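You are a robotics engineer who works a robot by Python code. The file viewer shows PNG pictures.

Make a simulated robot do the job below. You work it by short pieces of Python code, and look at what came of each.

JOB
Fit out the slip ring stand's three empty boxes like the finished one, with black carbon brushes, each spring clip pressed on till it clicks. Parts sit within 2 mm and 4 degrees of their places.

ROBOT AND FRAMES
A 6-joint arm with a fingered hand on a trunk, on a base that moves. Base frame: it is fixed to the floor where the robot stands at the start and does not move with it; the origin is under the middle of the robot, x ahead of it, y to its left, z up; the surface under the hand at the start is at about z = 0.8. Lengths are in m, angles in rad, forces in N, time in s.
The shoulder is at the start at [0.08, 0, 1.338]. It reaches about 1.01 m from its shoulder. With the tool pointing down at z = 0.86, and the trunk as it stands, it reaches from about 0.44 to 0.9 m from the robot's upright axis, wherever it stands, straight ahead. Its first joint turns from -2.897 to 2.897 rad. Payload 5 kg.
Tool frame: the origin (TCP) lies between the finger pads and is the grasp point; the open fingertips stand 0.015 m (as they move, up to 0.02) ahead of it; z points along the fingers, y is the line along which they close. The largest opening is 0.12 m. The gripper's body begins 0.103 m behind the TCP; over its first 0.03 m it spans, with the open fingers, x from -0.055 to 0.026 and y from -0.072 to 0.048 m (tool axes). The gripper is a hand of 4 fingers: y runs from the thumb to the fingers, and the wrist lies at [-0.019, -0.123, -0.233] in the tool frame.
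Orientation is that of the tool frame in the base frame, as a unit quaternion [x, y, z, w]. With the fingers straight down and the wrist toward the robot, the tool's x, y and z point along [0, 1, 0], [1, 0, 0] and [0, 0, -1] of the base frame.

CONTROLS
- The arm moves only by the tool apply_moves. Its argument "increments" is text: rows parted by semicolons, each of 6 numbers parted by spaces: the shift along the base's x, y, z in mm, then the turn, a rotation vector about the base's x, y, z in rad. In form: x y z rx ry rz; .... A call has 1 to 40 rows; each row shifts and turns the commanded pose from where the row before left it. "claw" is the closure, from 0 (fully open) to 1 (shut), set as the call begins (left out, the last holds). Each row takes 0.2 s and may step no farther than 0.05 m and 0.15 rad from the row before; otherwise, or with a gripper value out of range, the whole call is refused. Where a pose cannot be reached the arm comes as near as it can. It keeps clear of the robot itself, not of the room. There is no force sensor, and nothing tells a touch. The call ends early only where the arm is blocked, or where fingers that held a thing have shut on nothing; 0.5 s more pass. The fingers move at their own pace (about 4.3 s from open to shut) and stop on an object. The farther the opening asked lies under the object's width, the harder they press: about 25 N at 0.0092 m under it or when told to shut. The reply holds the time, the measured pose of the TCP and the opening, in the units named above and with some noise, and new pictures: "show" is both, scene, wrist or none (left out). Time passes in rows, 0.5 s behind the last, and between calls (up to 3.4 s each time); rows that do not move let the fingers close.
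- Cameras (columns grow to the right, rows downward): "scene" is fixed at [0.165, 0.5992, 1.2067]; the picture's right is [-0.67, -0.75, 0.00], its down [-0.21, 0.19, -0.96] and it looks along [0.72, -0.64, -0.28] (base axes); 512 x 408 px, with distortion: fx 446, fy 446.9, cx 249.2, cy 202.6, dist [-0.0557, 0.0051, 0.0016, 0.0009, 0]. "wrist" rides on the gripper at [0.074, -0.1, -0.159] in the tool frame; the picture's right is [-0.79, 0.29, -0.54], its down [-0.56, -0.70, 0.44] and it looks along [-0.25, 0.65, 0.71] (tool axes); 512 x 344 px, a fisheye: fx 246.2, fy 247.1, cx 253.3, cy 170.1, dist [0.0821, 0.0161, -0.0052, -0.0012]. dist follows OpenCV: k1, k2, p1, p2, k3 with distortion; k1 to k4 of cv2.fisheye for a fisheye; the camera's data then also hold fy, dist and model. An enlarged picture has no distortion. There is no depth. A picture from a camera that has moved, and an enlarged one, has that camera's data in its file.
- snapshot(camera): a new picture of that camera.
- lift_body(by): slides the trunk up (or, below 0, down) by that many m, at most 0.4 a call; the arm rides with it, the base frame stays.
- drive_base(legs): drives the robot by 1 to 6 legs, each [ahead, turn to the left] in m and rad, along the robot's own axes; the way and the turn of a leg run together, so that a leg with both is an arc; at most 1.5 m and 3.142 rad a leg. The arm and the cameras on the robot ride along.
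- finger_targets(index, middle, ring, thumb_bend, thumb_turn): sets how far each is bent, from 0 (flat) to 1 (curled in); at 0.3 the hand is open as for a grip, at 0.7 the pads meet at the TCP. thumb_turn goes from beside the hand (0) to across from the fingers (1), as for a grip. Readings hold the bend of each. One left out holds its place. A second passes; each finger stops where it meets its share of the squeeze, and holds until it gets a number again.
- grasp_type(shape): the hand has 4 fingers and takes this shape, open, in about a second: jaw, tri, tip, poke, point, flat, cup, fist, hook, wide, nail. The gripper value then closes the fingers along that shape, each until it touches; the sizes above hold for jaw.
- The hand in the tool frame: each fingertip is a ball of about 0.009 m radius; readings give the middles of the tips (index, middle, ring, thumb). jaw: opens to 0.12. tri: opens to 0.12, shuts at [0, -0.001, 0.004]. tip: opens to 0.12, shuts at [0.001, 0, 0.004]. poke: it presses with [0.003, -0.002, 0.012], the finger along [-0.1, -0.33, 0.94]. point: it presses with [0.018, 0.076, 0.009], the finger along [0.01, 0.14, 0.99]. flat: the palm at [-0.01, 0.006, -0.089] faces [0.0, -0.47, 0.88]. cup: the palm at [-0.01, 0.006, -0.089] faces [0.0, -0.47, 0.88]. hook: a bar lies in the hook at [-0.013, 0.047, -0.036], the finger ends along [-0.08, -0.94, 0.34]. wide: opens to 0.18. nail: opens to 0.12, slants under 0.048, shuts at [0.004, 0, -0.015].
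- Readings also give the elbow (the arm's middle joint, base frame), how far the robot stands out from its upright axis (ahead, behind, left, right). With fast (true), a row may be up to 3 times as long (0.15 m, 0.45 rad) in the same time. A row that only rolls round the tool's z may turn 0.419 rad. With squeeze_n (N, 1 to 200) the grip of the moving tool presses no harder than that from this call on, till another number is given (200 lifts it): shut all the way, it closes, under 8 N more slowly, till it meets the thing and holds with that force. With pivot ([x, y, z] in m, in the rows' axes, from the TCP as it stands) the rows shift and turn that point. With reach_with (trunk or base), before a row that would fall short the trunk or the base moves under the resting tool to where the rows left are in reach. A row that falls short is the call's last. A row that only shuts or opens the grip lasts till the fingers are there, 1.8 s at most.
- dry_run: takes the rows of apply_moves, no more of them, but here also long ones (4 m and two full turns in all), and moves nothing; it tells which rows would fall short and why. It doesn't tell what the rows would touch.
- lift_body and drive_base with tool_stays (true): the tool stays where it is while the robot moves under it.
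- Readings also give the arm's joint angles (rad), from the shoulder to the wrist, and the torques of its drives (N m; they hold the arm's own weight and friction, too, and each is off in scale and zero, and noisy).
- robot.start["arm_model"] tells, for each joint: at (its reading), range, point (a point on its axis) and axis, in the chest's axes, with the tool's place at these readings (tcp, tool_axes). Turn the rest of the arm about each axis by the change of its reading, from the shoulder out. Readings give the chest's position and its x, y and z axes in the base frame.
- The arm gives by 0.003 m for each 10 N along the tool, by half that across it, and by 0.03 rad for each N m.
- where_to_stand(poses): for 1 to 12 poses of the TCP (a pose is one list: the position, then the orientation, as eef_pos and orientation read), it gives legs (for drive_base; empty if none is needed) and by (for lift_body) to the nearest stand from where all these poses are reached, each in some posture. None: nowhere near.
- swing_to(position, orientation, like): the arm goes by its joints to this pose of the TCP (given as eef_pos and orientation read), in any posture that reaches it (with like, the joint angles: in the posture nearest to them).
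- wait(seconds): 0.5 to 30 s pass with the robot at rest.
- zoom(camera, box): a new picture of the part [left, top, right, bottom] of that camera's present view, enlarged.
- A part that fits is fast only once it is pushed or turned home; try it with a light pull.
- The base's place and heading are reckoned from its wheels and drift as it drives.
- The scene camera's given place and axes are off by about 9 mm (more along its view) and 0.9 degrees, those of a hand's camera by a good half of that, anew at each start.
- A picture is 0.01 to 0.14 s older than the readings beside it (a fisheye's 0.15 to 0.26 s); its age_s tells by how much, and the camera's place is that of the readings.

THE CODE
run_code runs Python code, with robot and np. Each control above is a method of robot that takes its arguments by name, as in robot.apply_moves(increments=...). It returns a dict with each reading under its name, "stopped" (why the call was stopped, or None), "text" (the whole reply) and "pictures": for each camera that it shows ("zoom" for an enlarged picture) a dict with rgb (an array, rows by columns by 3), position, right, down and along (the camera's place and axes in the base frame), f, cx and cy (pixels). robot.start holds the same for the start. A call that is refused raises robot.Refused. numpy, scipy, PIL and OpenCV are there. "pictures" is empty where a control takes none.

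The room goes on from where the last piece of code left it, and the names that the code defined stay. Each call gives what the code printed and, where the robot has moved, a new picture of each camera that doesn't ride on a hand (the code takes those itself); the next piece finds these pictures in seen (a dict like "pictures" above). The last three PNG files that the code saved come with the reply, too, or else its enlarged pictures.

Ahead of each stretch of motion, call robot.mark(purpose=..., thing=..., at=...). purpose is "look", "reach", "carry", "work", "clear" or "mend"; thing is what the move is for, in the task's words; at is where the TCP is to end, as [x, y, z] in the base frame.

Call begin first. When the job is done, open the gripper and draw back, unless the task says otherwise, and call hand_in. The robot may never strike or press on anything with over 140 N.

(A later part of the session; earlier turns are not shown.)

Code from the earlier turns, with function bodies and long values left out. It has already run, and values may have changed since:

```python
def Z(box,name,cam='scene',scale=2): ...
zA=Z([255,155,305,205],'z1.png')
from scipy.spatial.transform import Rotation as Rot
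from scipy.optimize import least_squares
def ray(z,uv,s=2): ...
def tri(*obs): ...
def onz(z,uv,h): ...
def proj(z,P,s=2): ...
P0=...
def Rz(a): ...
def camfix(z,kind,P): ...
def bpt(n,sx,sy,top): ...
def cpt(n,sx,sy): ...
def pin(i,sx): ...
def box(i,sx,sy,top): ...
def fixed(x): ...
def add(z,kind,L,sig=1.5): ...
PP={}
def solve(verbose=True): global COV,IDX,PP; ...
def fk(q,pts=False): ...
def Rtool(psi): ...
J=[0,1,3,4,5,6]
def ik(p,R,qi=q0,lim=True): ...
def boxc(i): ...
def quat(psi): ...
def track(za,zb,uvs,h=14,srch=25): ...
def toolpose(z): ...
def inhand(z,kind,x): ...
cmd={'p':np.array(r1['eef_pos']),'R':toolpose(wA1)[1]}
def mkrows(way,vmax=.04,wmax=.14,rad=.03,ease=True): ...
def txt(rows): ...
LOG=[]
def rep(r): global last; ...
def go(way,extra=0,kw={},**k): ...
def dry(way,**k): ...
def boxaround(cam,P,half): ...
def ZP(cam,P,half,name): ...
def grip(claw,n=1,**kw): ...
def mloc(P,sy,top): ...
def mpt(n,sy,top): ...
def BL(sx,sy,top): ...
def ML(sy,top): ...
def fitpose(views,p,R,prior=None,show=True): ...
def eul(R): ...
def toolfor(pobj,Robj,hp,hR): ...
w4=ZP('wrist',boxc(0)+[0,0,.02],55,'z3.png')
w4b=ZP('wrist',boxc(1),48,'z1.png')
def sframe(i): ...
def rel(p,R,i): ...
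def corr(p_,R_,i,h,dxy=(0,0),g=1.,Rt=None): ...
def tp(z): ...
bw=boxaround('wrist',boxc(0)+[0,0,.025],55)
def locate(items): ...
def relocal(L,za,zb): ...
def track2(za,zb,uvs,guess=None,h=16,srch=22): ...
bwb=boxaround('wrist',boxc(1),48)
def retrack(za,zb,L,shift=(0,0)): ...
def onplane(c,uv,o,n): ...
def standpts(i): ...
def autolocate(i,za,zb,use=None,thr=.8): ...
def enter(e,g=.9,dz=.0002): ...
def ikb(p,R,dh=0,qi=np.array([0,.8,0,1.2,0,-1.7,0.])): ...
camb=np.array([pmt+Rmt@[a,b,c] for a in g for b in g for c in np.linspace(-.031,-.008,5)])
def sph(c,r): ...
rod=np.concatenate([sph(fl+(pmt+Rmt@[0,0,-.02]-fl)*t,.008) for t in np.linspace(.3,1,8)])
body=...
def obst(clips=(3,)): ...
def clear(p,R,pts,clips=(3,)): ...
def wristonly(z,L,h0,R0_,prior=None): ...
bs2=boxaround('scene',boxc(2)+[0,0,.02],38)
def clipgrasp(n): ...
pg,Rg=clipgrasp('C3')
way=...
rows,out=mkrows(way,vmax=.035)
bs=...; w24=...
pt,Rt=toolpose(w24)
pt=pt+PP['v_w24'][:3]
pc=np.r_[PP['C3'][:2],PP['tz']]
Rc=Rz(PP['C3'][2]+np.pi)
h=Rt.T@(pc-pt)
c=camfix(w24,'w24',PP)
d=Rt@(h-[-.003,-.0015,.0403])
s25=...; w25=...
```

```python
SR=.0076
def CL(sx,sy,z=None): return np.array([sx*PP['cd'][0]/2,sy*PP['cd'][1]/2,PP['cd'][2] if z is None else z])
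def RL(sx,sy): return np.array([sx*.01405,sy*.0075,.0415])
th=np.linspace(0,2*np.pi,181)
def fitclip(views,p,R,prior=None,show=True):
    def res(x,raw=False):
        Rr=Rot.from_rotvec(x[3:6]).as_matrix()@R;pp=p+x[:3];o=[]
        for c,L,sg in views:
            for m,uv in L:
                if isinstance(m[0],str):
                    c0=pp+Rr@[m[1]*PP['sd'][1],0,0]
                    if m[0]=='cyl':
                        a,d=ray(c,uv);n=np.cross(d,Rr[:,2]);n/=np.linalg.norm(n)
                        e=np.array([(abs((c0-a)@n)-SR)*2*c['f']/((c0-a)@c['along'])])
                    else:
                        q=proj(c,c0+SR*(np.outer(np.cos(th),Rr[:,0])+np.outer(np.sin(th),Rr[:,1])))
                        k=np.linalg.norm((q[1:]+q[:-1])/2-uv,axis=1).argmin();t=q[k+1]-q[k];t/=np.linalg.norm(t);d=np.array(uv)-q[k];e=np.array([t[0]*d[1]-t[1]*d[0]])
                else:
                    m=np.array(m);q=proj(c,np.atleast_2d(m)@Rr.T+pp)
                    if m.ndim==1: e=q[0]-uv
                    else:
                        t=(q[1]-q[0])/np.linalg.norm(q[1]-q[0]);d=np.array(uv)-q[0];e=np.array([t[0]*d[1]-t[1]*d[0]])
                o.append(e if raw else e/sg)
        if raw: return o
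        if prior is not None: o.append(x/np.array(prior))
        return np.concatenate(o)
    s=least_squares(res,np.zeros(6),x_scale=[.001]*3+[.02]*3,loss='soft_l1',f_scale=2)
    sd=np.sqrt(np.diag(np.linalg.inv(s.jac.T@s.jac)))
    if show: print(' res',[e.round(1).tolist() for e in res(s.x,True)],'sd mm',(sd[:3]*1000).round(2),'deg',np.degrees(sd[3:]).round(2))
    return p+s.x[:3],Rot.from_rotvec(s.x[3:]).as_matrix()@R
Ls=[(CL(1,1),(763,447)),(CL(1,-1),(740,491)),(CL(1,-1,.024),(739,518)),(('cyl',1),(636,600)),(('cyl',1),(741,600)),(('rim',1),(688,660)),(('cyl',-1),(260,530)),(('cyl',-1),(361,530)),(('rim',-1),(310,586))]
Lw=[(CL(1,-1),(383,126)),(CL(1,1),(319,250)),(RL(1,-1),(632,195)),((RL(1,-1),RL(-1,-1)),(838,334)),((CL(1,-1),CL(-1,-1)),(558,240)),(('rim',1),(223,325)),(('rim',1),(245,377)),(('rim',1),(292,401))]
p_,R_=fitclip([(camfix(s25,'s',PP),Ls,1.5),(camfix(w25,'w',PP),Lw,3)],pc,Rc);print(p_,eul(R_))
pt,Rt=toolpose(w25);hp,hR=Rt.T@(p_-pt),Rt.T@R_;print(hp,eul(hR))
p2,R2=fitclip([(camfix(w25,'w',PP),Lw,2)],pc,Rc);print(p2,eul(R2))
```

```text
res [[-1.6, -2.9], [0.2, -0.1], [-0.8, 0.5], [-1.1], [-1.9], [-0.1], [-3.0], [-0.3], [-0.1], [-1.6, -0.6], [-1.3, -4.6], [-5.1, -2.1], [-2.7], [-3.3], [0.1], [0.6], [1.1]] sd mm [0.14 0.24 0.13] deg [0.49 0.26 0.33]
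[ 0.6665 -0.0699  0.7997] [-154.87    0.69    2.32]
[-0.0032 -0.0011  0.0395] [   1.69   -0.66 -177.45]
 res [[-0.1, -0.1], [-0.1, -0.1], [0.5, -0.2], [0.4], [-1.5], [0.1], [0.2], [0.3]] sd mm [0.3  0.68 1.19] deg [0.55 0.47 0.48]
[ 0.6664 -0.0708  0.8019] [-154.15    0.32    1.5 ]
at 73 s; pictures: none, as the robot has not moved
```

```python
o,Rs=sframe(2)
ph,Rh=toolfor(o+[0,0,.0135],Rs,hp,hR)
def tilt(R,deg): return Rot.from_rotvec(Rs[:,1]*np.radians(deg)).as_matrix()@R   # +: wrist toward the robot
way=[(cmd['p']+[0,0,.055],cmd['R']),(ph+[-.105,-.012,.014],tilt(Rtool(107),6)),(ph+[0,0,.016],Rh),(ph,Rh)]
clp=np.array([hp+hR@[x,y,z] for x in(-.036,-.02,.02,.036) for y in(-.008,.008) for z in(0,.028)])
rows,out=mkrows(way,vmax=.035,rad=.02)
for p,R in out: print(p,[round(clear(p,R,x)) for x in(camb,rod,body,clp)],ikb(p,R)[0].round(2))
d=robot.dry_run(increments=txt(rows))['text'];print(d)
```

```text
[ 0.6629 -0.0692  0.8387] [177, 133, 62, 79] [-0.38  0.25  0.    1.27  0.61 -1.76 -1.9 ]
[ 0.6629 -0.0692  0.846 ] [180, 137, 65, 79] [-0.38  0.25  0.    1.3   0.61 -1.78 -1.89]
[ 0.6629 -0.0692  0.8798] [197, 151, 84, 84] [-0.38  0.24  0.    1.41  0.62 -1.86 -1.83]
[ 0.6738 -0.0723  0.9102] [200, 161, 76, 77] [-0.36  0.26  0.    1.48  0.64 -1.92 -1.78]
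[ 0.6921 -0.0775  0.9382] [203, 165, 59, 60] [-0.34  0.29  0.    1.52  0.66 -1.95 -1.73]
[ 0.7105 -0.0828  0.9661] [210, 174, 52, 44] [-0.33  0.33  0.    1.55  0.68 -1.98 -1.69]
[ 0.7289 -0.088   0.9941] [221, 188, 50, 36] [-0.31  0.37  0.    1.57  0.7  -2.   -1.64]
[ 0.7472 -0.0932  1.0221] [234, 205, 49, 35] [-0.29  0.41  0.    1.59  0.72 -2.02 -1.6 ]
[ 0.7713 -0.095   1.0396] [235, 208, 53, 24] [-0.29  0.48  0.    1.53  0.73 -2.02 -1.58]
[ 0.8049 -0.0912  1.0402] [216, 193, 45, 18] [-0.29  0.58  0.    1.34  0.72 -1.98 -1.61]
[ 0.8384 -0.0874  1.0409] [198, 184, 37, 17] [-0.3   0.7   0.    1.12  0.7  -1.93 -1.65]
[ 0.8635 -0.0845  1.0329] [181, 174, 29, 9] [-0.3   0.81  0.    0.88  0.69 -1.86 -1.71]
[ 0.8636 -0.0845  1.0254] [174, 166, 25, 1] [-0.3   0.81  0.    0.86  0.68 -1.84 -1.73]
would fall short: row 7 (row 7: joint 5 at its end (1 is at the shoulder); short by 0.012 m and 0.017 rad; another posture of the arm reaches the last pose; with reach_with the robot looks for a place from which the rows are in reach)
fingertips at the last pose, as now bent (base frame): [[0.85, -0.074, 1.022], [0.872, -0.067, 1.023], [0.894, -0.067, 1.026], [0.866, -0.1, 1.023]]
at 73 s; pictures: scene
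```

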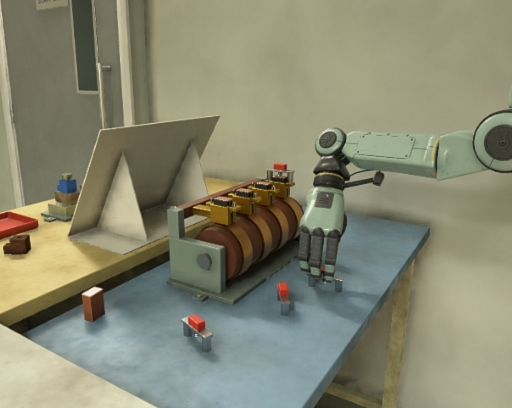

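```python
way=[(cmd['p']+[0,0,.055],cmd['R']),(ph+[-.10,-.005,.014],tilt(Rtool(97),3)),(ph+[0,0,.016],Rh),(ph,Rh)]
rows,out=mkrows(way,vmax=.033,rad=.02)
d=robot.dry_run(increments=txt(rows))['text'];print(d,min(ikb(p,R)[0][5] for p,R in out),[round(clear(p,R,clp)) for p,R in out])
if d.startswith('every'):
    robot.mark(purpose='carry',thing='spring clip',at=(ph-[0,0,.008]).tolist())
    r=go(way,vmax=.033,rad=.02,extra=3)
    s26=Z(bs2,'z1.png');w26=Z(bw,'z2.png','wrist');w26b=Z(bwb,'z3.png','wrist');tp(w26)
```

```text
every row is in reach
fingertips at the last pose, as now bent (base frame): [[0.85, -0.074, 1.022], [0.872, -0.067, 1.023], [0.894, -0.067, 1.026], [0.866, -0.1, 1.023]] -1.9620345921666265 [79, 79, 83, 81, 65, 50, 34, 36, 28, 18, 17, 17, 8, 1]
t 76.7 stop None pos [0.8645, -0.0839, 1.0242] err mm [ 0.9  0.6 -1.2] rot deg [ 0.17  0.1  -0.06] w 0.0089
  tips [[0.0069, 0.0126, 0.0053], [-0.0151, 0.0153, 0.0055], [-0.0349, 0.0047, -0.0003], [-0.0012, -0.0152, 0.003]] bend [0.66, 0.66, 0.71, 0.66, 1.0]
  q [-0.297, 0.812, 0.0, 0.859, 0.686, -1.84, -1.728] tq [1.42, 28.1, 0.68, 7.81, 1.49, -0.59, 0.49] chest [0.1835, -0.1909, 1.5089]
z1.png {'f': 2995.9, 'cx': 163.1, 'cy': 359.8} (410, 512, 3)
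z2.png {'f': 1047.3, 'cx': 346.9, 'cy': -46.6} (512, 512, 3)
z3.png {'f': 978.1, 'cx': 526.6, 'cy': -316.8} (512, 512, 3)
  cam-tool [ 0.8652 -0.0848  1.0256] err [ 1.6 -0.3  0.3] [ 0.18 -0.05 -0.06]
at 77 s; pictures: scene, z1.png, z2.png, z3.png
```

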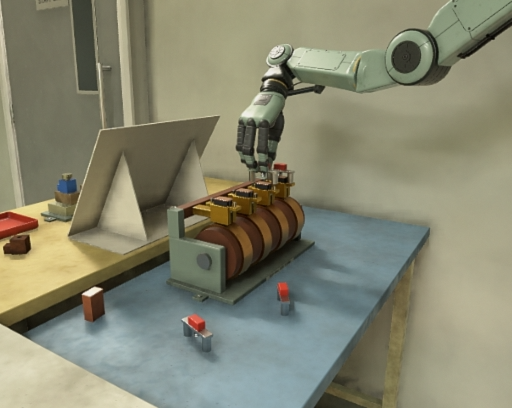

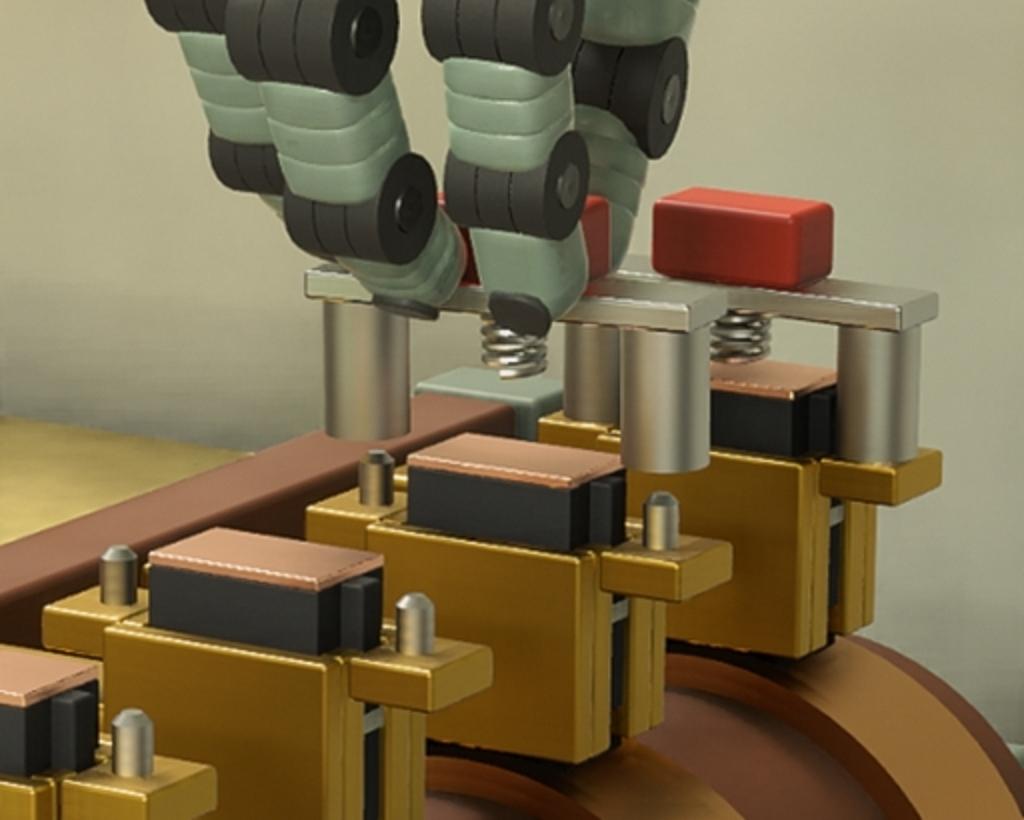

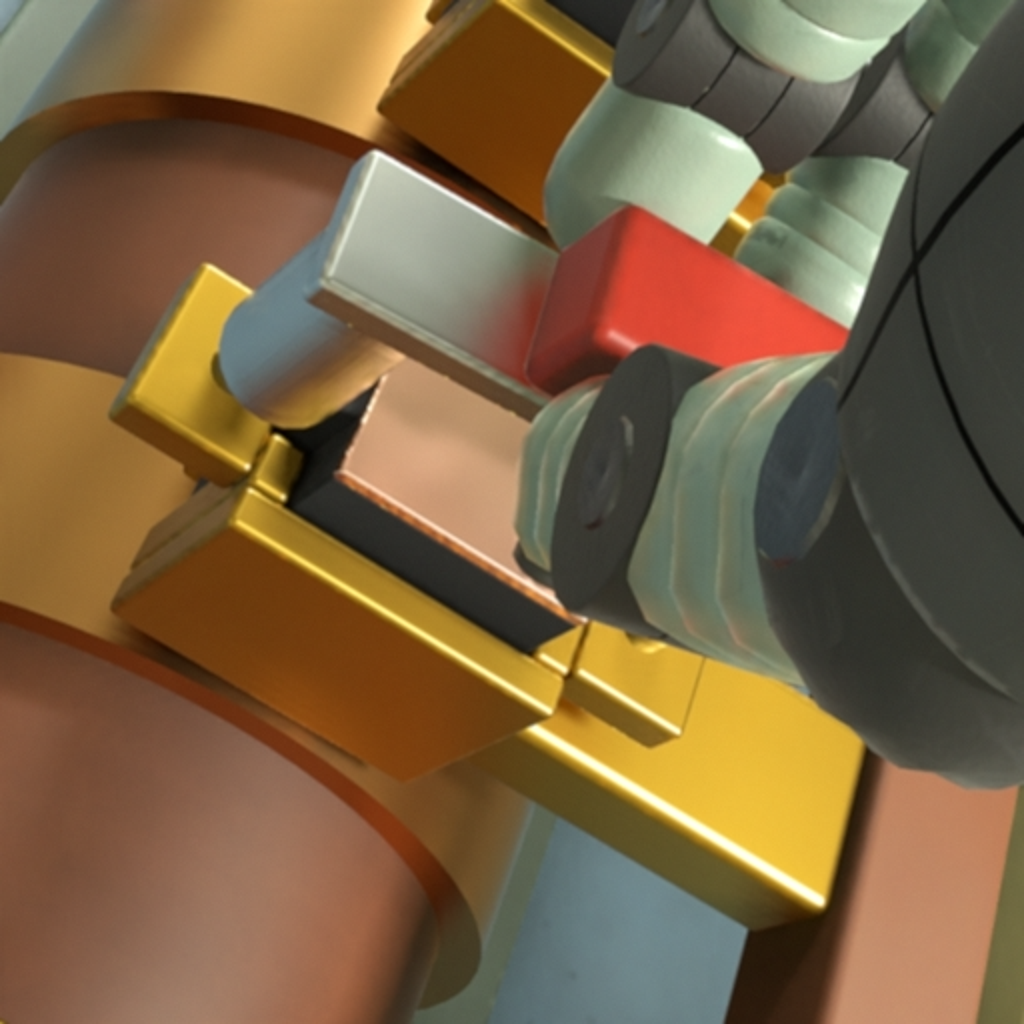

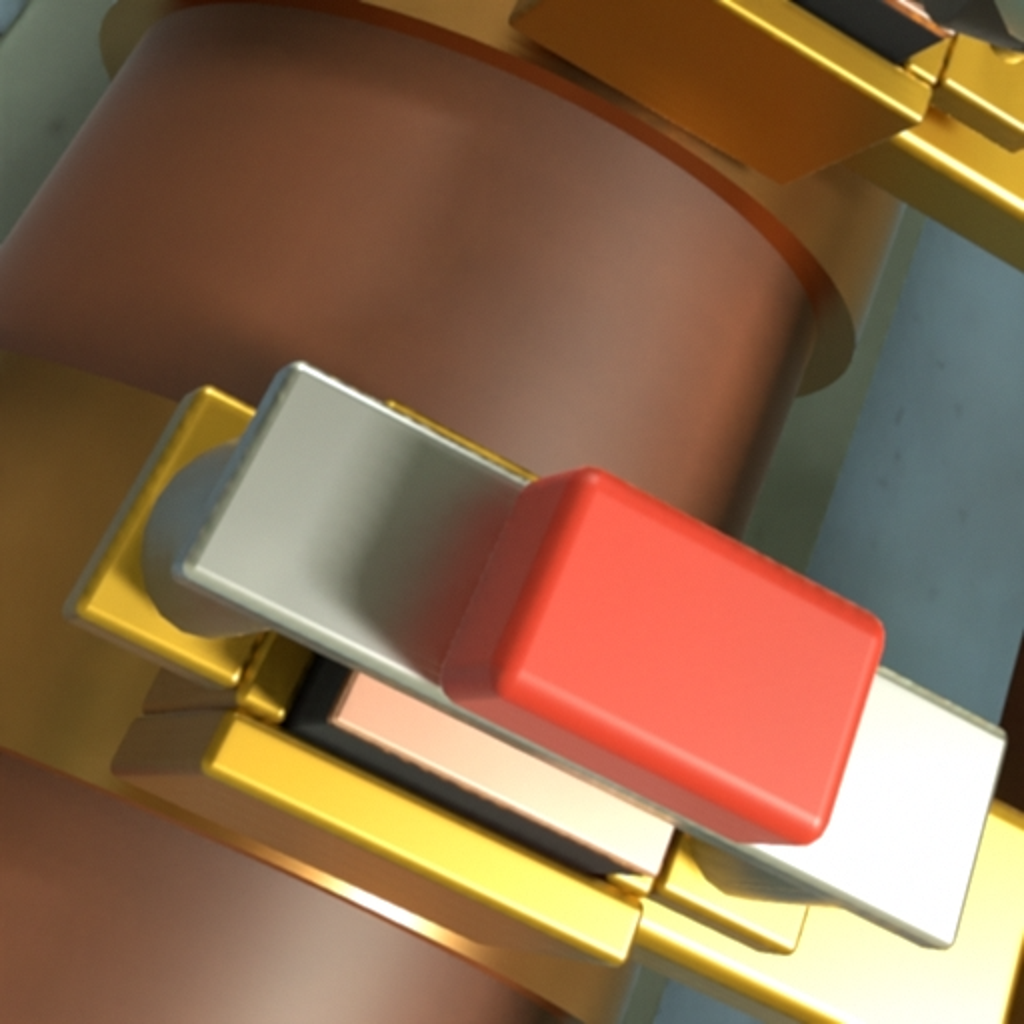

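```python
o0,Rs=sframe(0)
E=[Rs.T@(onz(camfix(w4,'w4',PP),uv,o0[2])-o0) for uv in[(171,327),(99,482)]]+[Rs.T@(onz(camfix(w4b,'w4',PP),uv,o0[2])-boxc(1)) for uv in[(203,480),(103,709)]]
print(np.array(E)*1000)
def ear(i,sy): return lambda P: box(i,0,0,1)(P)+Rz(P['S'][2])@E[0 if sy<0 else 1]
it26=[(w26,[(box(2,1,1,1),(235,522),3),(box(2,-1,1,1),(551,718),3),(box(2,1,1,0),(109,609),3),(box(2,-1,1,0),(405,783),3),(box(1,1,1,0),(377,108),3),(ear(2,-1),(206,261),2),(ear(2,1),(121,404),2)]),(w26b,[(box(3,1,1,1),(205,768),3),(box(3,-1,1,1),(626,965),3)])]
locate(it26)
Ls=[(CL(-1,-1),(305,271)),(CL(1,-1),(688,306)),(CL(1,-1,.024),(688,333)),(CL(1,1),(728,290)),(('cyl',1),(621,400)),(('cyl',1),(710,400)),(('rim',1),(665,473)),(('cyl',-1),(324,380)),(('cyl',-1),(410,380)),(('rim',-1),(367,441))]
Lw=[(CL(1,-1),(375,149)),(CL(1,1),(323,280)),(RL(1,-1),(634,204)),((RL(1,-1),RL(-1,-1)),(850,328)),((CL(1,-1),CL(-1,-1)),(558,253)),(('rim',1),(218,352)),(('rim',1),(243,405)),(('rim',1),(295,429))]
vs,vw=(camfix(s26,'s',PP),Ls,1.5),(camfix(w26,'t',PP),Lw,2)
for v in([vw],[vs,vw]):
    p_,R_=fitclip(v,boxc(2)+[0,0,.013],Rs);rel(p_,R_,2)
# reference: the finished clip
Lf=[(CL(1,-1),(298,360)),(CL(1,1),(188,570)),(CL(-1,-1),(1008,735)),(CL(-1,1),(952,948))]
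Lfs=[(CL(1,-1),(900,305)),(CL(1,1),(939,292)),(CL(1,-1,.024),(900,331)),(('cyl',1),(838,400)),(('cyl',1),(919,400)),(('rim',1),(878,464))]
pf,Rf=fitclip([(camfix(w26b,'t',PP),Lf,2),(camfix(s26,'s',PP),Lfs,1.5)],boxc(3),Rs);rel(pf,Rf,3)
```

```text
[[36.8837 -9.2767  0.    ]
 [36.9461 10.2446  0.    ]
 [37.0382 -9.2151  0.    ]
 [36.5866  9.2291  0.    ]]
 view [-1.1  0.8 -1.2 -0.4  0.3 -1. ] [[-3.4, -0.2], [2.2, -1.0], [0.1, 1.6], [-0.8, 0.7], [-1.4, 3.1], [0.5, -1.3], [2.0, 0.4], [-0.8, -0.3], [-1.7, -0.8]]
 res [[0.3, -0.2], [-0.1, 0.8], [0.0, -1.3], [-0.9], [0.3], [0.6], [-0.7], [0.4]] sd mm [0.28 0.68 1.1 ] deg [0.54 0.46 0.48]
  rel mm [-0.88  1.78 15.63] ypr [ 5.09 -0.45  0.44]
 res [[0.1, 1.1], [0.1, 1.0], [0.1, -0.1], [-3.7, -1.2], [-1.1], [-0.7], [2.7], [-2.6], [0.1], [2.1], [-0.6, 0.4], [0.5, -0.8], [-3.8, -1.8], [-3.0], [-1.2], [-0.4], [-0.7], [1.6]] sd mm [0.14 0.2  0.12] deg [0.37 0.22 0.27]
  rel mm [-1.12  0.67 13.41] ypr [ 5.15 -0.79  1.01]
 res [[0.7, 2.1], [-2.0, -1.5], [-0.6, 0.6], [-0.0, -1.1], [-0.0, 1.7], [-0.5, -0.0], [-1.0, -0.1], [-2.9], [-1.6], [4.5]] sd mm [0.17 0.42 0.18] deg [0.85 0.34 0.12]
  rel mm [-0.13 -0.09  0.59] ypr [-0.12  0.44 -0.12]
at 77 s; pictures: none, as the robot has not moved
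```

```python
def zq(box,cam='wrist'): return robot.zoom(camera=cam,box=box)['pictures']['zoom']
def relocate(items,news,thr=.75):
    o=[]
    for (z0,L),z in zip(items,news):
        c=camfix(z,'w',PP);g=[proj(c,l[0](PP))[0] for l in L];ok=[j for j in range(len(L)) if 10<g[j][0]<1014 and 10<g[j][1]<1014]
        t=track2(z0,z,[L[j][1] for j in ok],[g[j] for j in ok],srch=30,h=18)
        o.append((z,[(L[j][0],x[0],L[j][2]) for j,x in zip(ok,t) if x[1]>thr]))
    locate(o);return o
r=go([corr(p_,R_,2,.0102,g=.92)],vmax=.006,wmax=.06,extra=3)
s27=Z(bs2,'z1.png');w27=Z(bw,'z2.png','wrist');w27b=zq(bwb);tp(w27)
it27=relocate(it26,(w27,w27b))
print([(x[0]-l[1]).round(1) for x,l in zip(track2(w26,w27,[l[1] for l in Lw[:3]]),Lw)])
```

```text
t 78.0 stop None pos [0.8602, -0.0852, 1.0229] err mm [-1.7 -0.6  0.8] rot deg [0.01 0.15 0.16] w 0.0088
  tips [[0.0069, 0.0126, 0.0053], [-0.0151, 0.0153, 0.0055], [-0.0349, 0.0047, -0.0003], [-0.0012, -0.0152, 0.003]] bend [0.66, 0.66, 0.71, 0.66, 1.0]
  q [-0.283, 0.759, 0.0, 0.949, 0.714, -1.822, -1.653] tq [1.13, 28.38, 0.55, 7.13, 1.52, -0.51, 0.42] chest [0.1837, -0.1909, 1.5089]
z1.png {'f': 2995.9, 'cx': 163.1, 'cy': 359.8} (410, 512, 3)
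z2.png {'f': 1047.3, 'cx': 346.9, 'cy': -46.6} (512, 512, 3)
  cam-tool [ 0.8612 -0.0854  1.0231] err [-0.8 -0.8  1. ] [0.13 0.09 0.14]
 view [-0.3  0.3 -0.9 -0.3  0.3 -1.3] [[-3.7, 0.2], [1.6, -1.8], [-0.4, 1.5], [0.1, 0.5], [-1.5, 2.9], [0.6, -1.0], [3.5, 0.3], [-2.2, 0.8], [-1.8, -1.5]]
[array([-0.8, -4.8]), array([-2.5, -6. ]), array([-1.4, -1. ])]
at 78 s; pictures: scene, z1.png, z2.png
```

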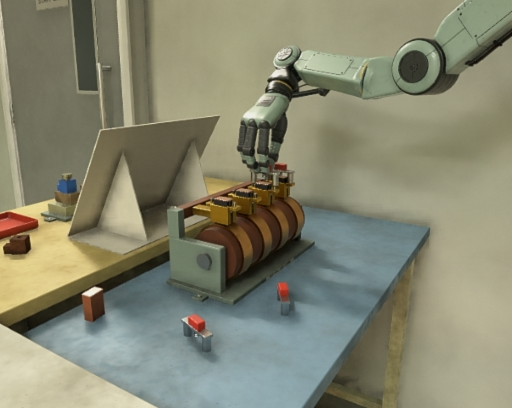

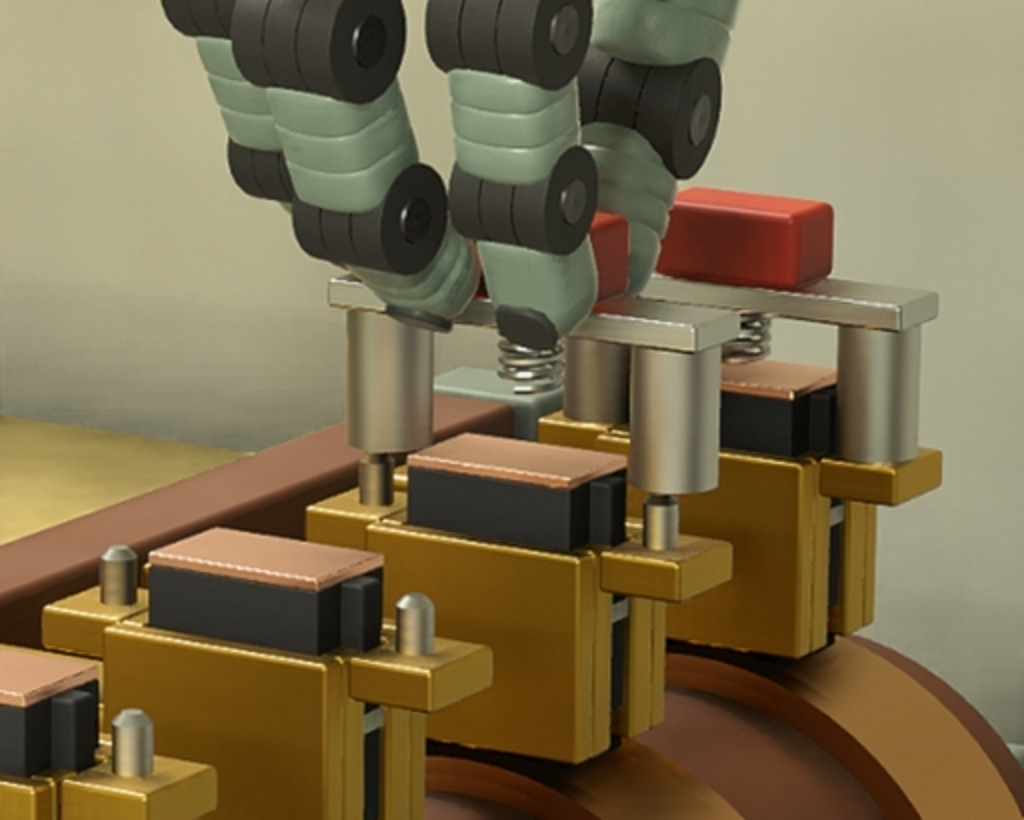

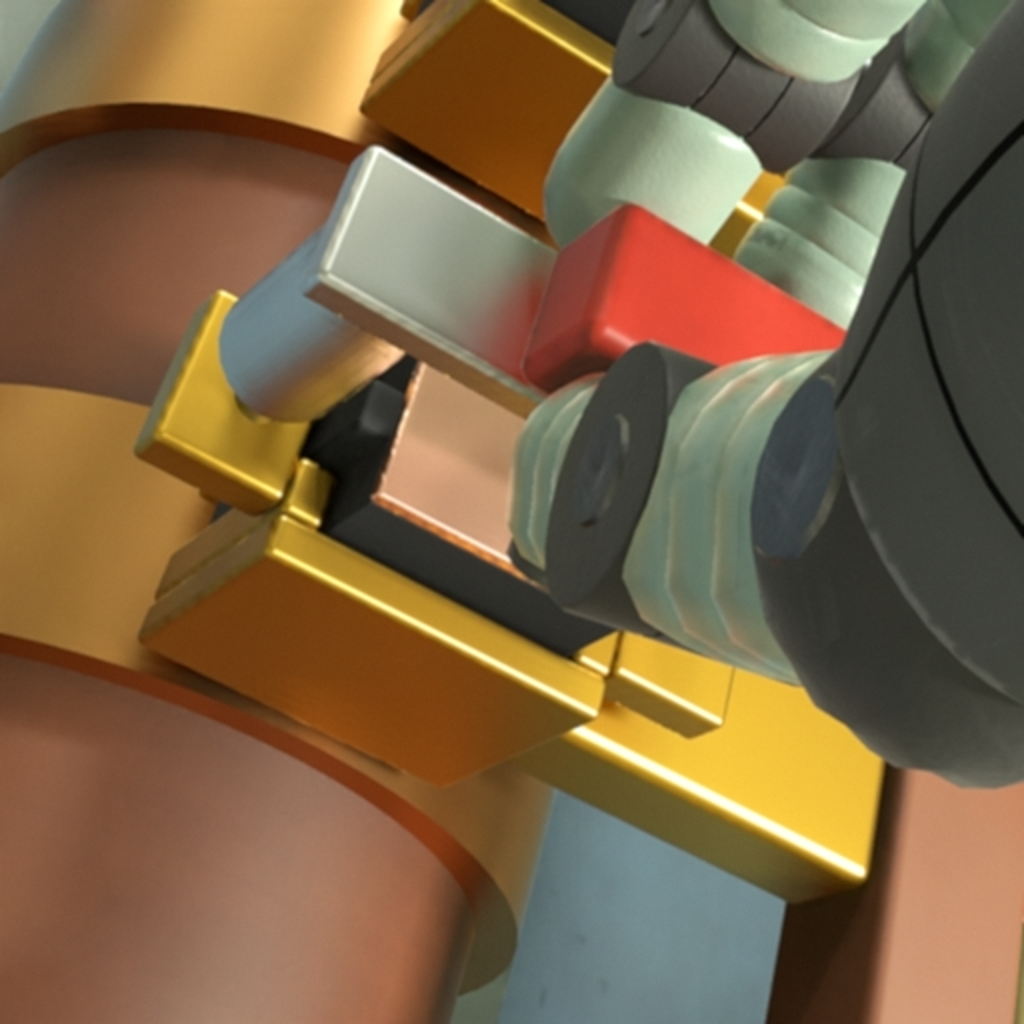

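```python
Ls=[(CL(-1,-1),(329,279)),(CL(1,-1),(695,325)),(CL(1,-1,.024),(695,352)),(CL(1,1),(739,312)),(('cyl',1),(631,420)),(('cyl',1),(720,420)),(('rim',1),(674,494)),(('cyl',-1),(348,390)),(('cyl',-1),(433,390)),(('rim',-1),(391,453))]
Lw=[(CL(1,-1),(374,144)),(CL(1,1),(320.5,274)),(RL(1,-1),(632.5,203)),((RL(1,-1),RL(-1,-1)),(846,330)),((CL(1,-1),CL(-1,-1)),(556,252)),(('rim',1),(219,345)),(('rim',1),(244,398)),(('rim',1),(295,422))]
p_,R_=fitclip([(camfix(s27,'s',PP),Ls,1.5),(camfix(w27,'t',PP),Lw,2)],boxc(2)+[0,0,.013],Rs);rel(p_,R_,2)
# joint-wise lag between aim and reading, to understand the play
for cp,cR,r in LOG[-14:]:
    q=ikb(cp,cR)[0];print(r['t'],q[J].round(3),((np.array(r['joint angles'])-q)[J]*1000).round(1))
```

```text
res [[0.4, 1.5], [-0.1, 1.3], [-0.7, 0.3], [-0.3, -0.7], [-1.3], [-0.8], [3.5], [-3.4], [-0.0], [3.2], [0.9, 0.7], [0.7, 0.0], [-3.1, -1.3], [-2.4], [0.5], [-1.6], [-1.6], [1.9]] sd mm [0.14 0.21 0.13] deg [0.36 0.23 0.25]
  rel mm [ 2.22  0.09 11.1 ] ypr [-0.16 -0.33 -0.74]
47.4 [-0.426  0.704  0.977  0.67  -1.706 -1.55 ] [ 2.1  0.8  2.1  1.6 -3.9  0.4]
48.9 [-0.426  0.704  0.977  0.67  -1.706 -1.55 ] [ 4.1  2.8  0.1  1.6 -2.9 -1.6]
55.0 [-0.328  0.473  1.043 -0.647 -1.517  1.59 ] [ 3.4 -2.2  7.7  2.7 -4.8 -9.9]
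55.9 [-0.327  0.499  0.925 -0.652 -1.443  1.645] [  2.3   0.1   7.    2.8  -6.2 -10.2]
57.5 [-0.327  0.499  0.925 -0.652 -1.443  1.645] [  2.3  -1.9   7.    2.8  -4.2 -10.2]
63.8 [-0.302  0.762  0.971  0.672 -1.835 -1.664] [ 4.1 -7.5 15.1  5.3 -5.5  4.1]
64.5 [-0.303  0.766  0.952  0.669 -1.824 -1.673] [ 4.5 -7.  15.1  5.7 -7.2  4.1]
65.7 [-0.303  0.766  0.934  0.667 -1.809 -1.684] [ 3.1 -5.3  8.4  5.5 -2.8  3.1]
67.1 [-0.303  0.768  0.855  0.657 -1.749 -1.732] [ 3.1 -5.5 14.2  4.4 -7.2  4.2]
68.7 [-0.303  0.768  0.855  0.657 -1.749 -1.732] [ 3.1 -5.5 12.2  4.4 -5.2  4.2]
71.4 [-0.379  0.254  1.276  0.607 -1.759 -1.9  ] [ 4.2  3.5 -3.8  2.4 -5.8 -2.3]
73.1 [-0.377  0.253  1.276  0.606 -1.76  -1.902] [ 4.7  1.7  0.2  3.  -4.5 -2.1]
76.7 [-0.298  0.811  0.86   0.683 -1.841 -1.728] [ 1.2  0.6 -1.1  3.4  1.5 -0.4]
78.0 [-0.285  0.759  0.945  0.712 -1.815 -1.654] [ 1.6 -0.2  4.2  1.6 -6.6  1.3]
at 78 s; pictures: none, as the robot has not moved
```

```python
r=go([(cmd['p']+Rs@[-.0021,0,-.001],cmd['R'])],extra=2)
s28=Z(bs2,'z1.png');w28=Z(bw,'z2.png','wrist');w28b=zq(bwb);tp(w28)
it28=relocate(it26,(w28,w28b))
print([(x[0]-l[1]).round(1) for x,l in zip(track2(w27,w28,[l[1] for l in Lw[:3]]),Lw)])
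U=[(335,292),(695,338)];t=track2(s27,s28,U,[np.array(u)+[-11,5] for u in U]);sh=[x[0]-u for x,u in zip(t,U)];print(sh)
p_,R_=fitclip([(camfix(s28,'s',PP),[(m,np.array(u)+np.mean(sh,0)) for m,u in Ls],1.5),(camfix(w28,'t',PP),Lw,2)],boxc(2)+[0,0,.013],Rs);rel(p_,R_,2)
```

```text
t 78.7 stop None pos [0.8628, -0.0844, 1.0222] err mm [-1.1 -0.4  1.1] rot deg [0.01 0.15 0.16] w 0.0088
  tips [[0.0069, 0.0126, 0.0053], [-0.0151, 0.0153, 0.0055], [-0.0349, 0.0047, -0.0003], [0.0001, -0.0143, 0.0026]] bend [0.66, 0.66, 0.71, 0.66, 1.0]
  q [-0.283, 0.768, 0.0, 0.929, 0.712, -1.813, -1.66] tq [1.22, 27.32, 0.54, 8.0, 1.51, -0.54, 0.49] chest [0.1838, -0.1909, 1.5089]
z1.png {'f': 2995.9, 'cx': 163.1, 'cy': 359.8} (410, 512, 3)
z2.png {'f': 1047.3, 'cx': 346.9, 'cy': -46.6} (512, 512, 3)
  cam-tool [ 0.8646 -0.0852  1.0215] err [ 0.6 -1.1  0.4] [0.12 0.17 0.04]
 view [-1.3  0.3 -0.2 -0.4 -0.1  0.2] [[-4.2, -0.4], [2.3, -2.0], [-0.0, 1.9], [0.9, 0.1], [-1.3, 3.2], [-1.0, -1.6], [3.4, 0.6], [-1.5, 1.1], [-0.6, -1.4]]
[array([ 0. , -0.3]), array([-0. ,  0.1]), array([0., 0.])]
[array([-11.1616,   3.3298]), array([-13.1498,   3.4838])]
 res [[1.1, 2.0], [0.1, 1.6], [-0.5, 0.6], [-0.2, -0.3], [-1.0], [-1.0], [3.5], [-2.7], [-0.6], [3.0], [1.2, 1.2], [1.4, 0.7], [-3.0, -1.4], [-1.5], [0.8], [-0.6], [-1.0], [1.9]] sd mm [0.15 0.2  0.13] deg [0.36 0.23 0.25]
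  rel mm [-0.19  0.3  10.12] ypr [-0.02 -0.34 -0.8 ]
at 79 s; pictures: scene, z1.png, z2.png
```

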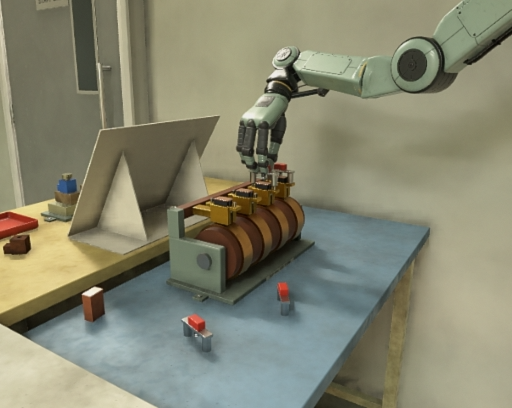

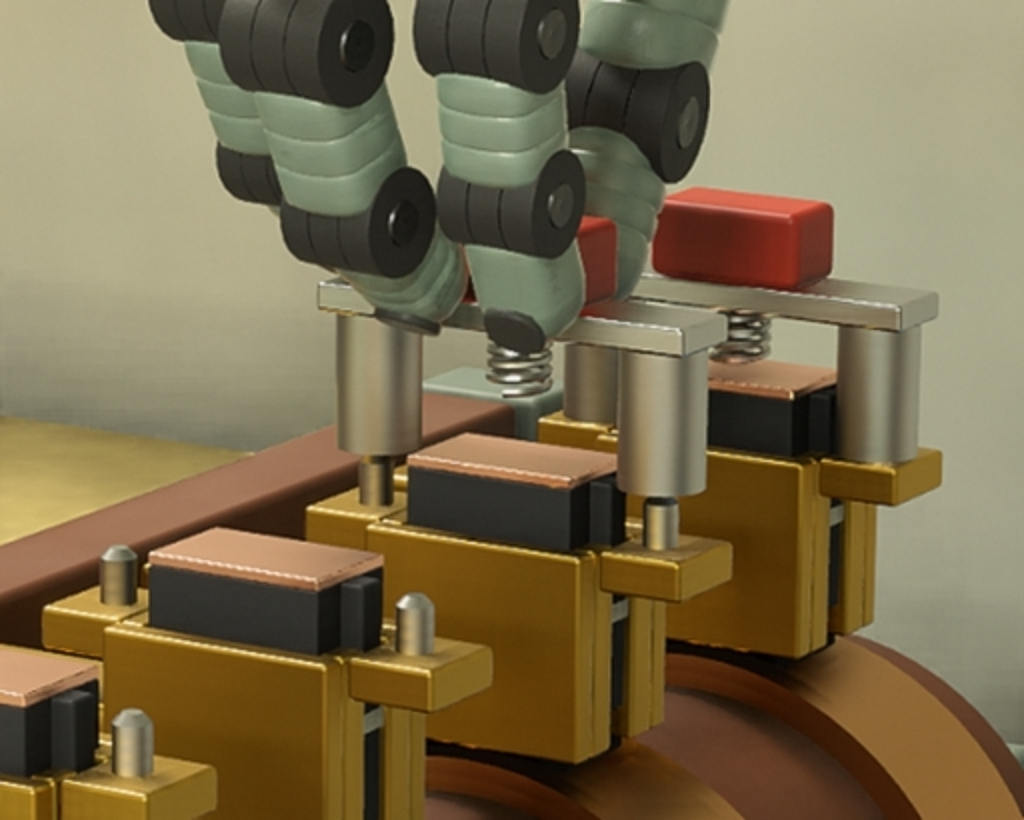

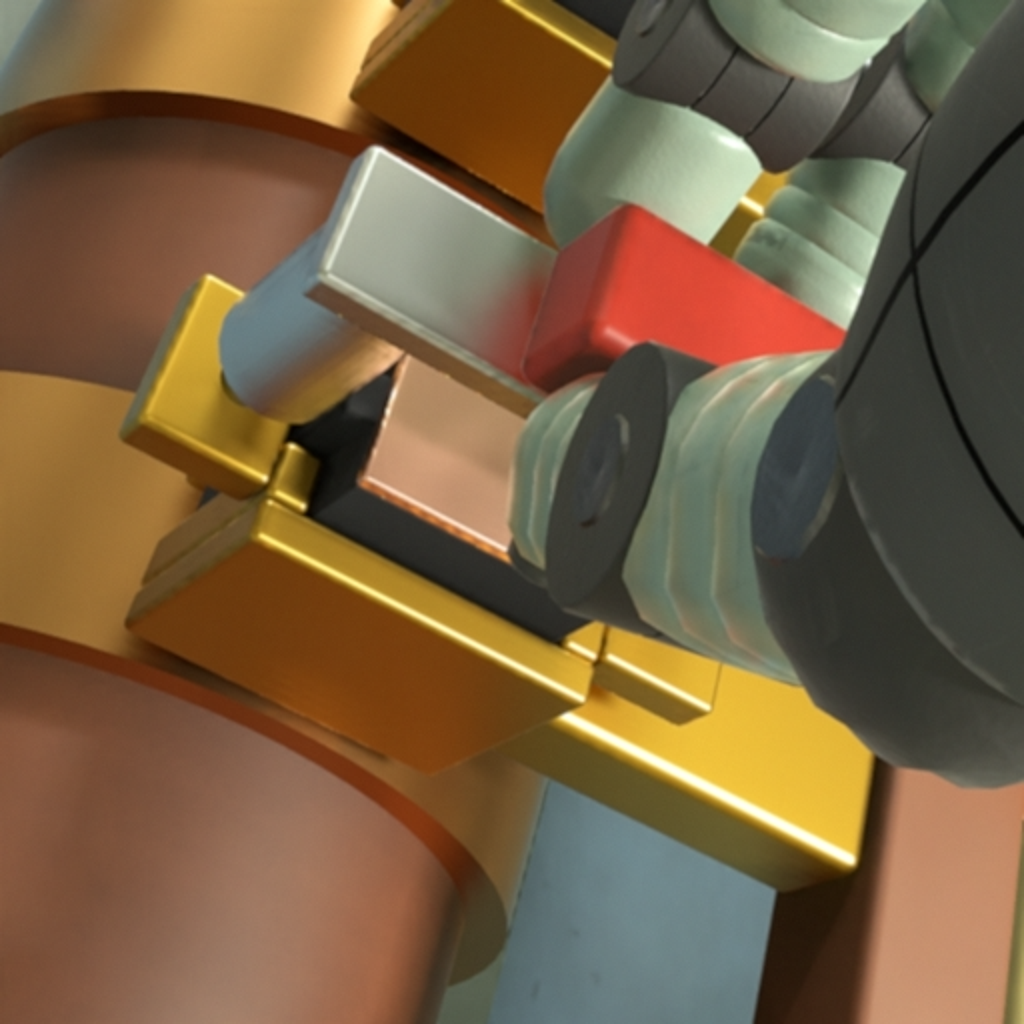

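```python
robot.mark(purpose='work',thing='spring clip',at=(cmd['p']-[0,0,.0095]).tolist())
zfree=cmd['p'][2]-.0096
r=go([(cmd['p']+Rs@[0,-.0002,-.0095],cmd['R'])],vmax=.0025,extra=1)
s29=Z(bs2,'z1.png');w29=Z(bw,'z2.png','wrist');tp(w29)
print([(x[0]-l[1]).round(1) for x,l in zip(track2(w28,w29,[l[1] for l in Lw[:3]]),Lw)])
U=[(324,295),(682,341)];t=track2(s28,s29,U,[np.array(u)+[0,40] for u in U]);print([((x[0]-u).round(1),x[1]) for x,u in zip(t,U)])
```

```text
t 80.1 stop None pos [0.863, -0.0851, 1.0125] err mm [-0.9 -1.3  0.9] rot deg [0.13 0.05 0.16] w 0.0086
  tips [[0.0069, 0.0126, 0.0053], [-0.0151, 0.0153, 0.0055], [-0.0349, 0.0047, -0.0003], [-0.0005, -0.0164, 0.0031]] bend [0.66, 0.66, 0.71, 0.66, 1.0]
  q [-0.283, 0.766, 0.0, 0.904, 0.709, -1.794, -1.679] tq [2.44, 27.39, 0.59, 7.35, 1.21, -0.68, 0.58] chest [0.1835, -0.1907, 1.5089]
z1.png {'f': 2995.9, 'cx': 163.1, 'cy': 359.8} (410, 512, 3)
z2.png {'f': 1047.3, 'cx': 346.9, 'cy': -46.6} (512, 512, 3)
  cam-tool [ 0.8642 -0.085   1.0135] err [ 0.4 -1.2  1.9] [0.18 0.05 0.15]
[array([-0.7, -6.1]), array([-3.9, -6.3]), array([-2.3, -0.9])]
[(array([ 2.4, 48. ]), 0.8990570306777954), (array([ 0.4, 54.2]), 0.9449346661567688)]
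at 80 s; pictures: scene, z1.png, z2.png
```

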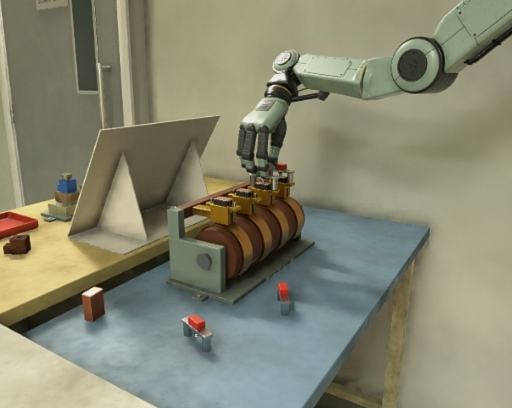

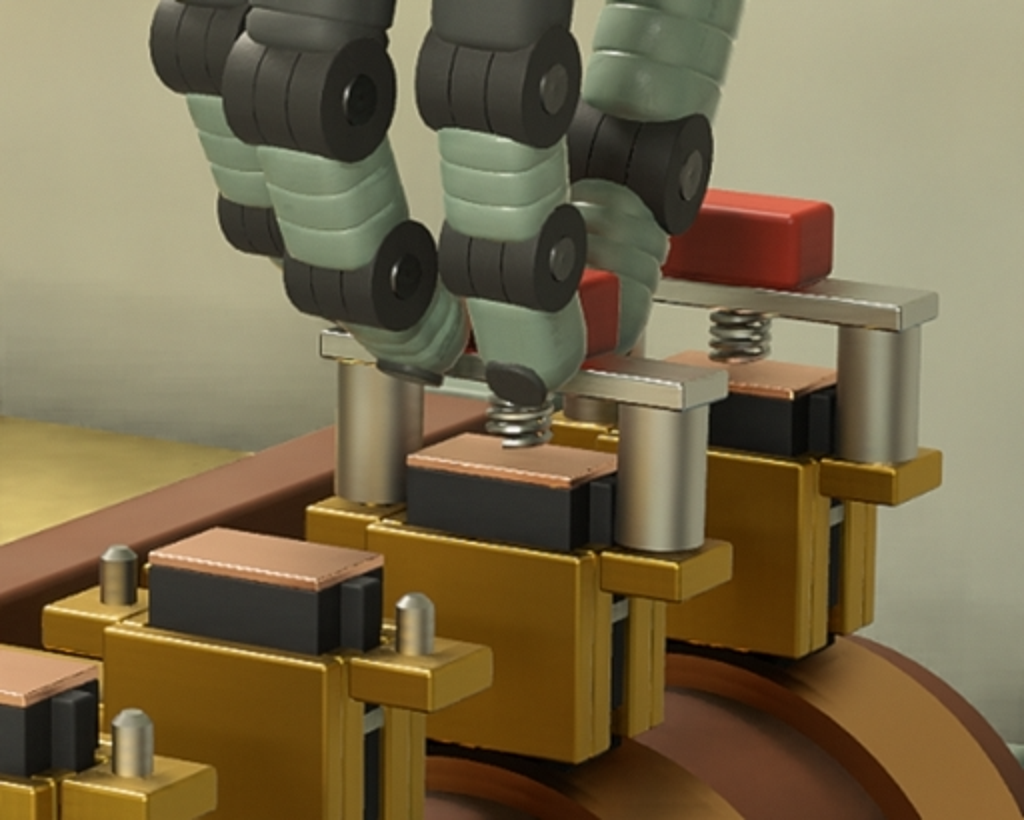

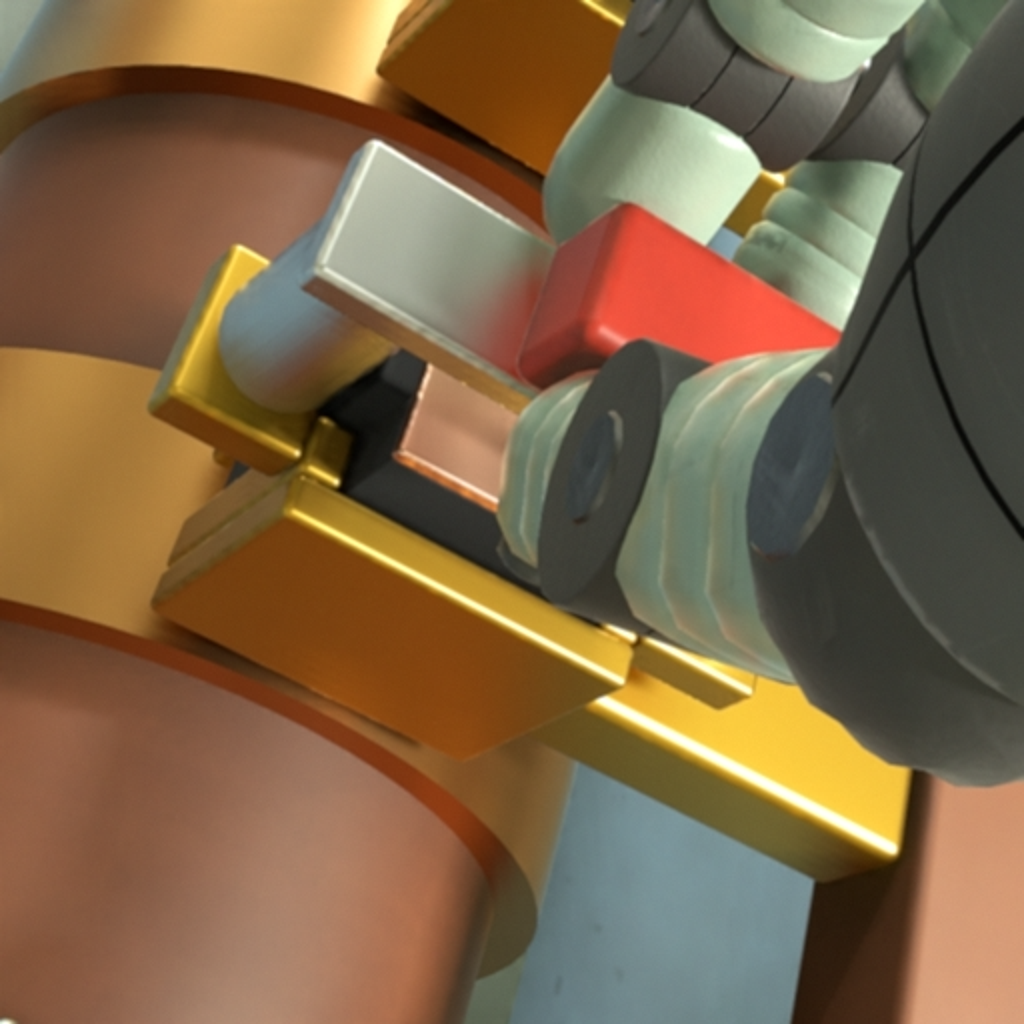

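```python
def cliph(s,i,uvs):
    o,Rs=sframe(i);c=camfix(s,'s',PP)
    return [(1000*(Rs.T@(onplane(c,uv,o-Rs[:,1]*.0076,Rs[:,1])-o)-[0,0,PP['cd'][2]]))[[0,2]].round(2) for uv in uvs]
ref=[(320.3,330.4),(682.3,382.7)];print(cliph(s29,2,ref),cliph(s29,3,[(900,305)]),cliph(zA,3,[(279,222),(706,274)]))
def state(sa,sb,wa,wb,ref,i,fing,Lw):
    U=[np.array(ref[0])+[6,12],np.array(ref[1])+[0,13]];t=track2(sa,sb,U);sh=[x[0]-u for x,u in zip(t,U)]
    print('  plate shift',np.round(sh,1).tolist(),[round(x[1],2) for x in t],'h',cliph(sb,i,[np.array(a)+b for a,b in zip(ref,sh)]))
    print('  finger shift',[(x[0]-u).round(1).tolist() for x,u in zip(track2(sa,sb,fing,srch=40,h=25),fing)],'in hand',[(x[0]-l[1]).round(1).tolist() for x,l in zip(track2(wa,wb,[l[1] for l in Lw[:3]],srch=35),Lw)])
fing=[(560,260),(405,275),(515,385)]
r=go([(cmd['p']+[0,0,-.005],cmd['R'])],vmax=.0025,extra=1)
s30=Z(bs2,'z1.png');w30=Z(bw,'z2.png','wrist');tp(w30);state(s29,s30,w29,w30,ref,2,fing,Lw)
```

```text
[array([-34.92,   2.23]), array([35.62,  1.73])] [array([35.53,  0.61])] [array([-35.75,   0.38]), array([35.37,  0.68])]
t 80.9 stop None pos [0.8623, -0.085, 1.0114] err mm [-1.6 -1.2  4.8] rot deg [ 0.15 -0.06  0.15] w 0.0087
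  tips [[0.0069, 0.0126, 0.0053], [-0.0151, 0.0153, 0.0055], [-0.0349, 0.0047, -0.0003], [0.0007, -0.0143, 0.0028]] bend [0.66, 0.66, 0.71, 0.66, 1.0]
  q [-0.283, 0.768, 0.0, 0.897, 0.709, -1.789, -1.684] tq [3.71, 24.1, 0.65, 5.62, 0.03, -0.23, 0.31] chest [0.1825, -0.1911, 1.5086]
z1.png {'f': 2995.9, 'cx': 163.1, 'cy': 359.8} (410, 512, 3)
z2.png {'f': 1047.3, 'cx': 346.9, 'cy': -46.6} (512, 512, 3)
  cam-tool [ 0.8627 -0.0838  1.0111] err [-1.2  0.   4.5] [ 0.14 -0.09  0.2 ]
  plate shift [[-3.4, 9.3], [-3.8, 6.7]] [0.89, 0.92] h [array([-35.61,   0.52]), array([34.94,  0.51])]
  finger shift [[-4.0, 10.3], [-3.9, 10.1], [-4.7, 8.5]] in hand [[2.3, 1.1], [4.2, -0.8], [3.3, -2.8]]
at 81 s; pictures: scene, z1.png, z2.png
```

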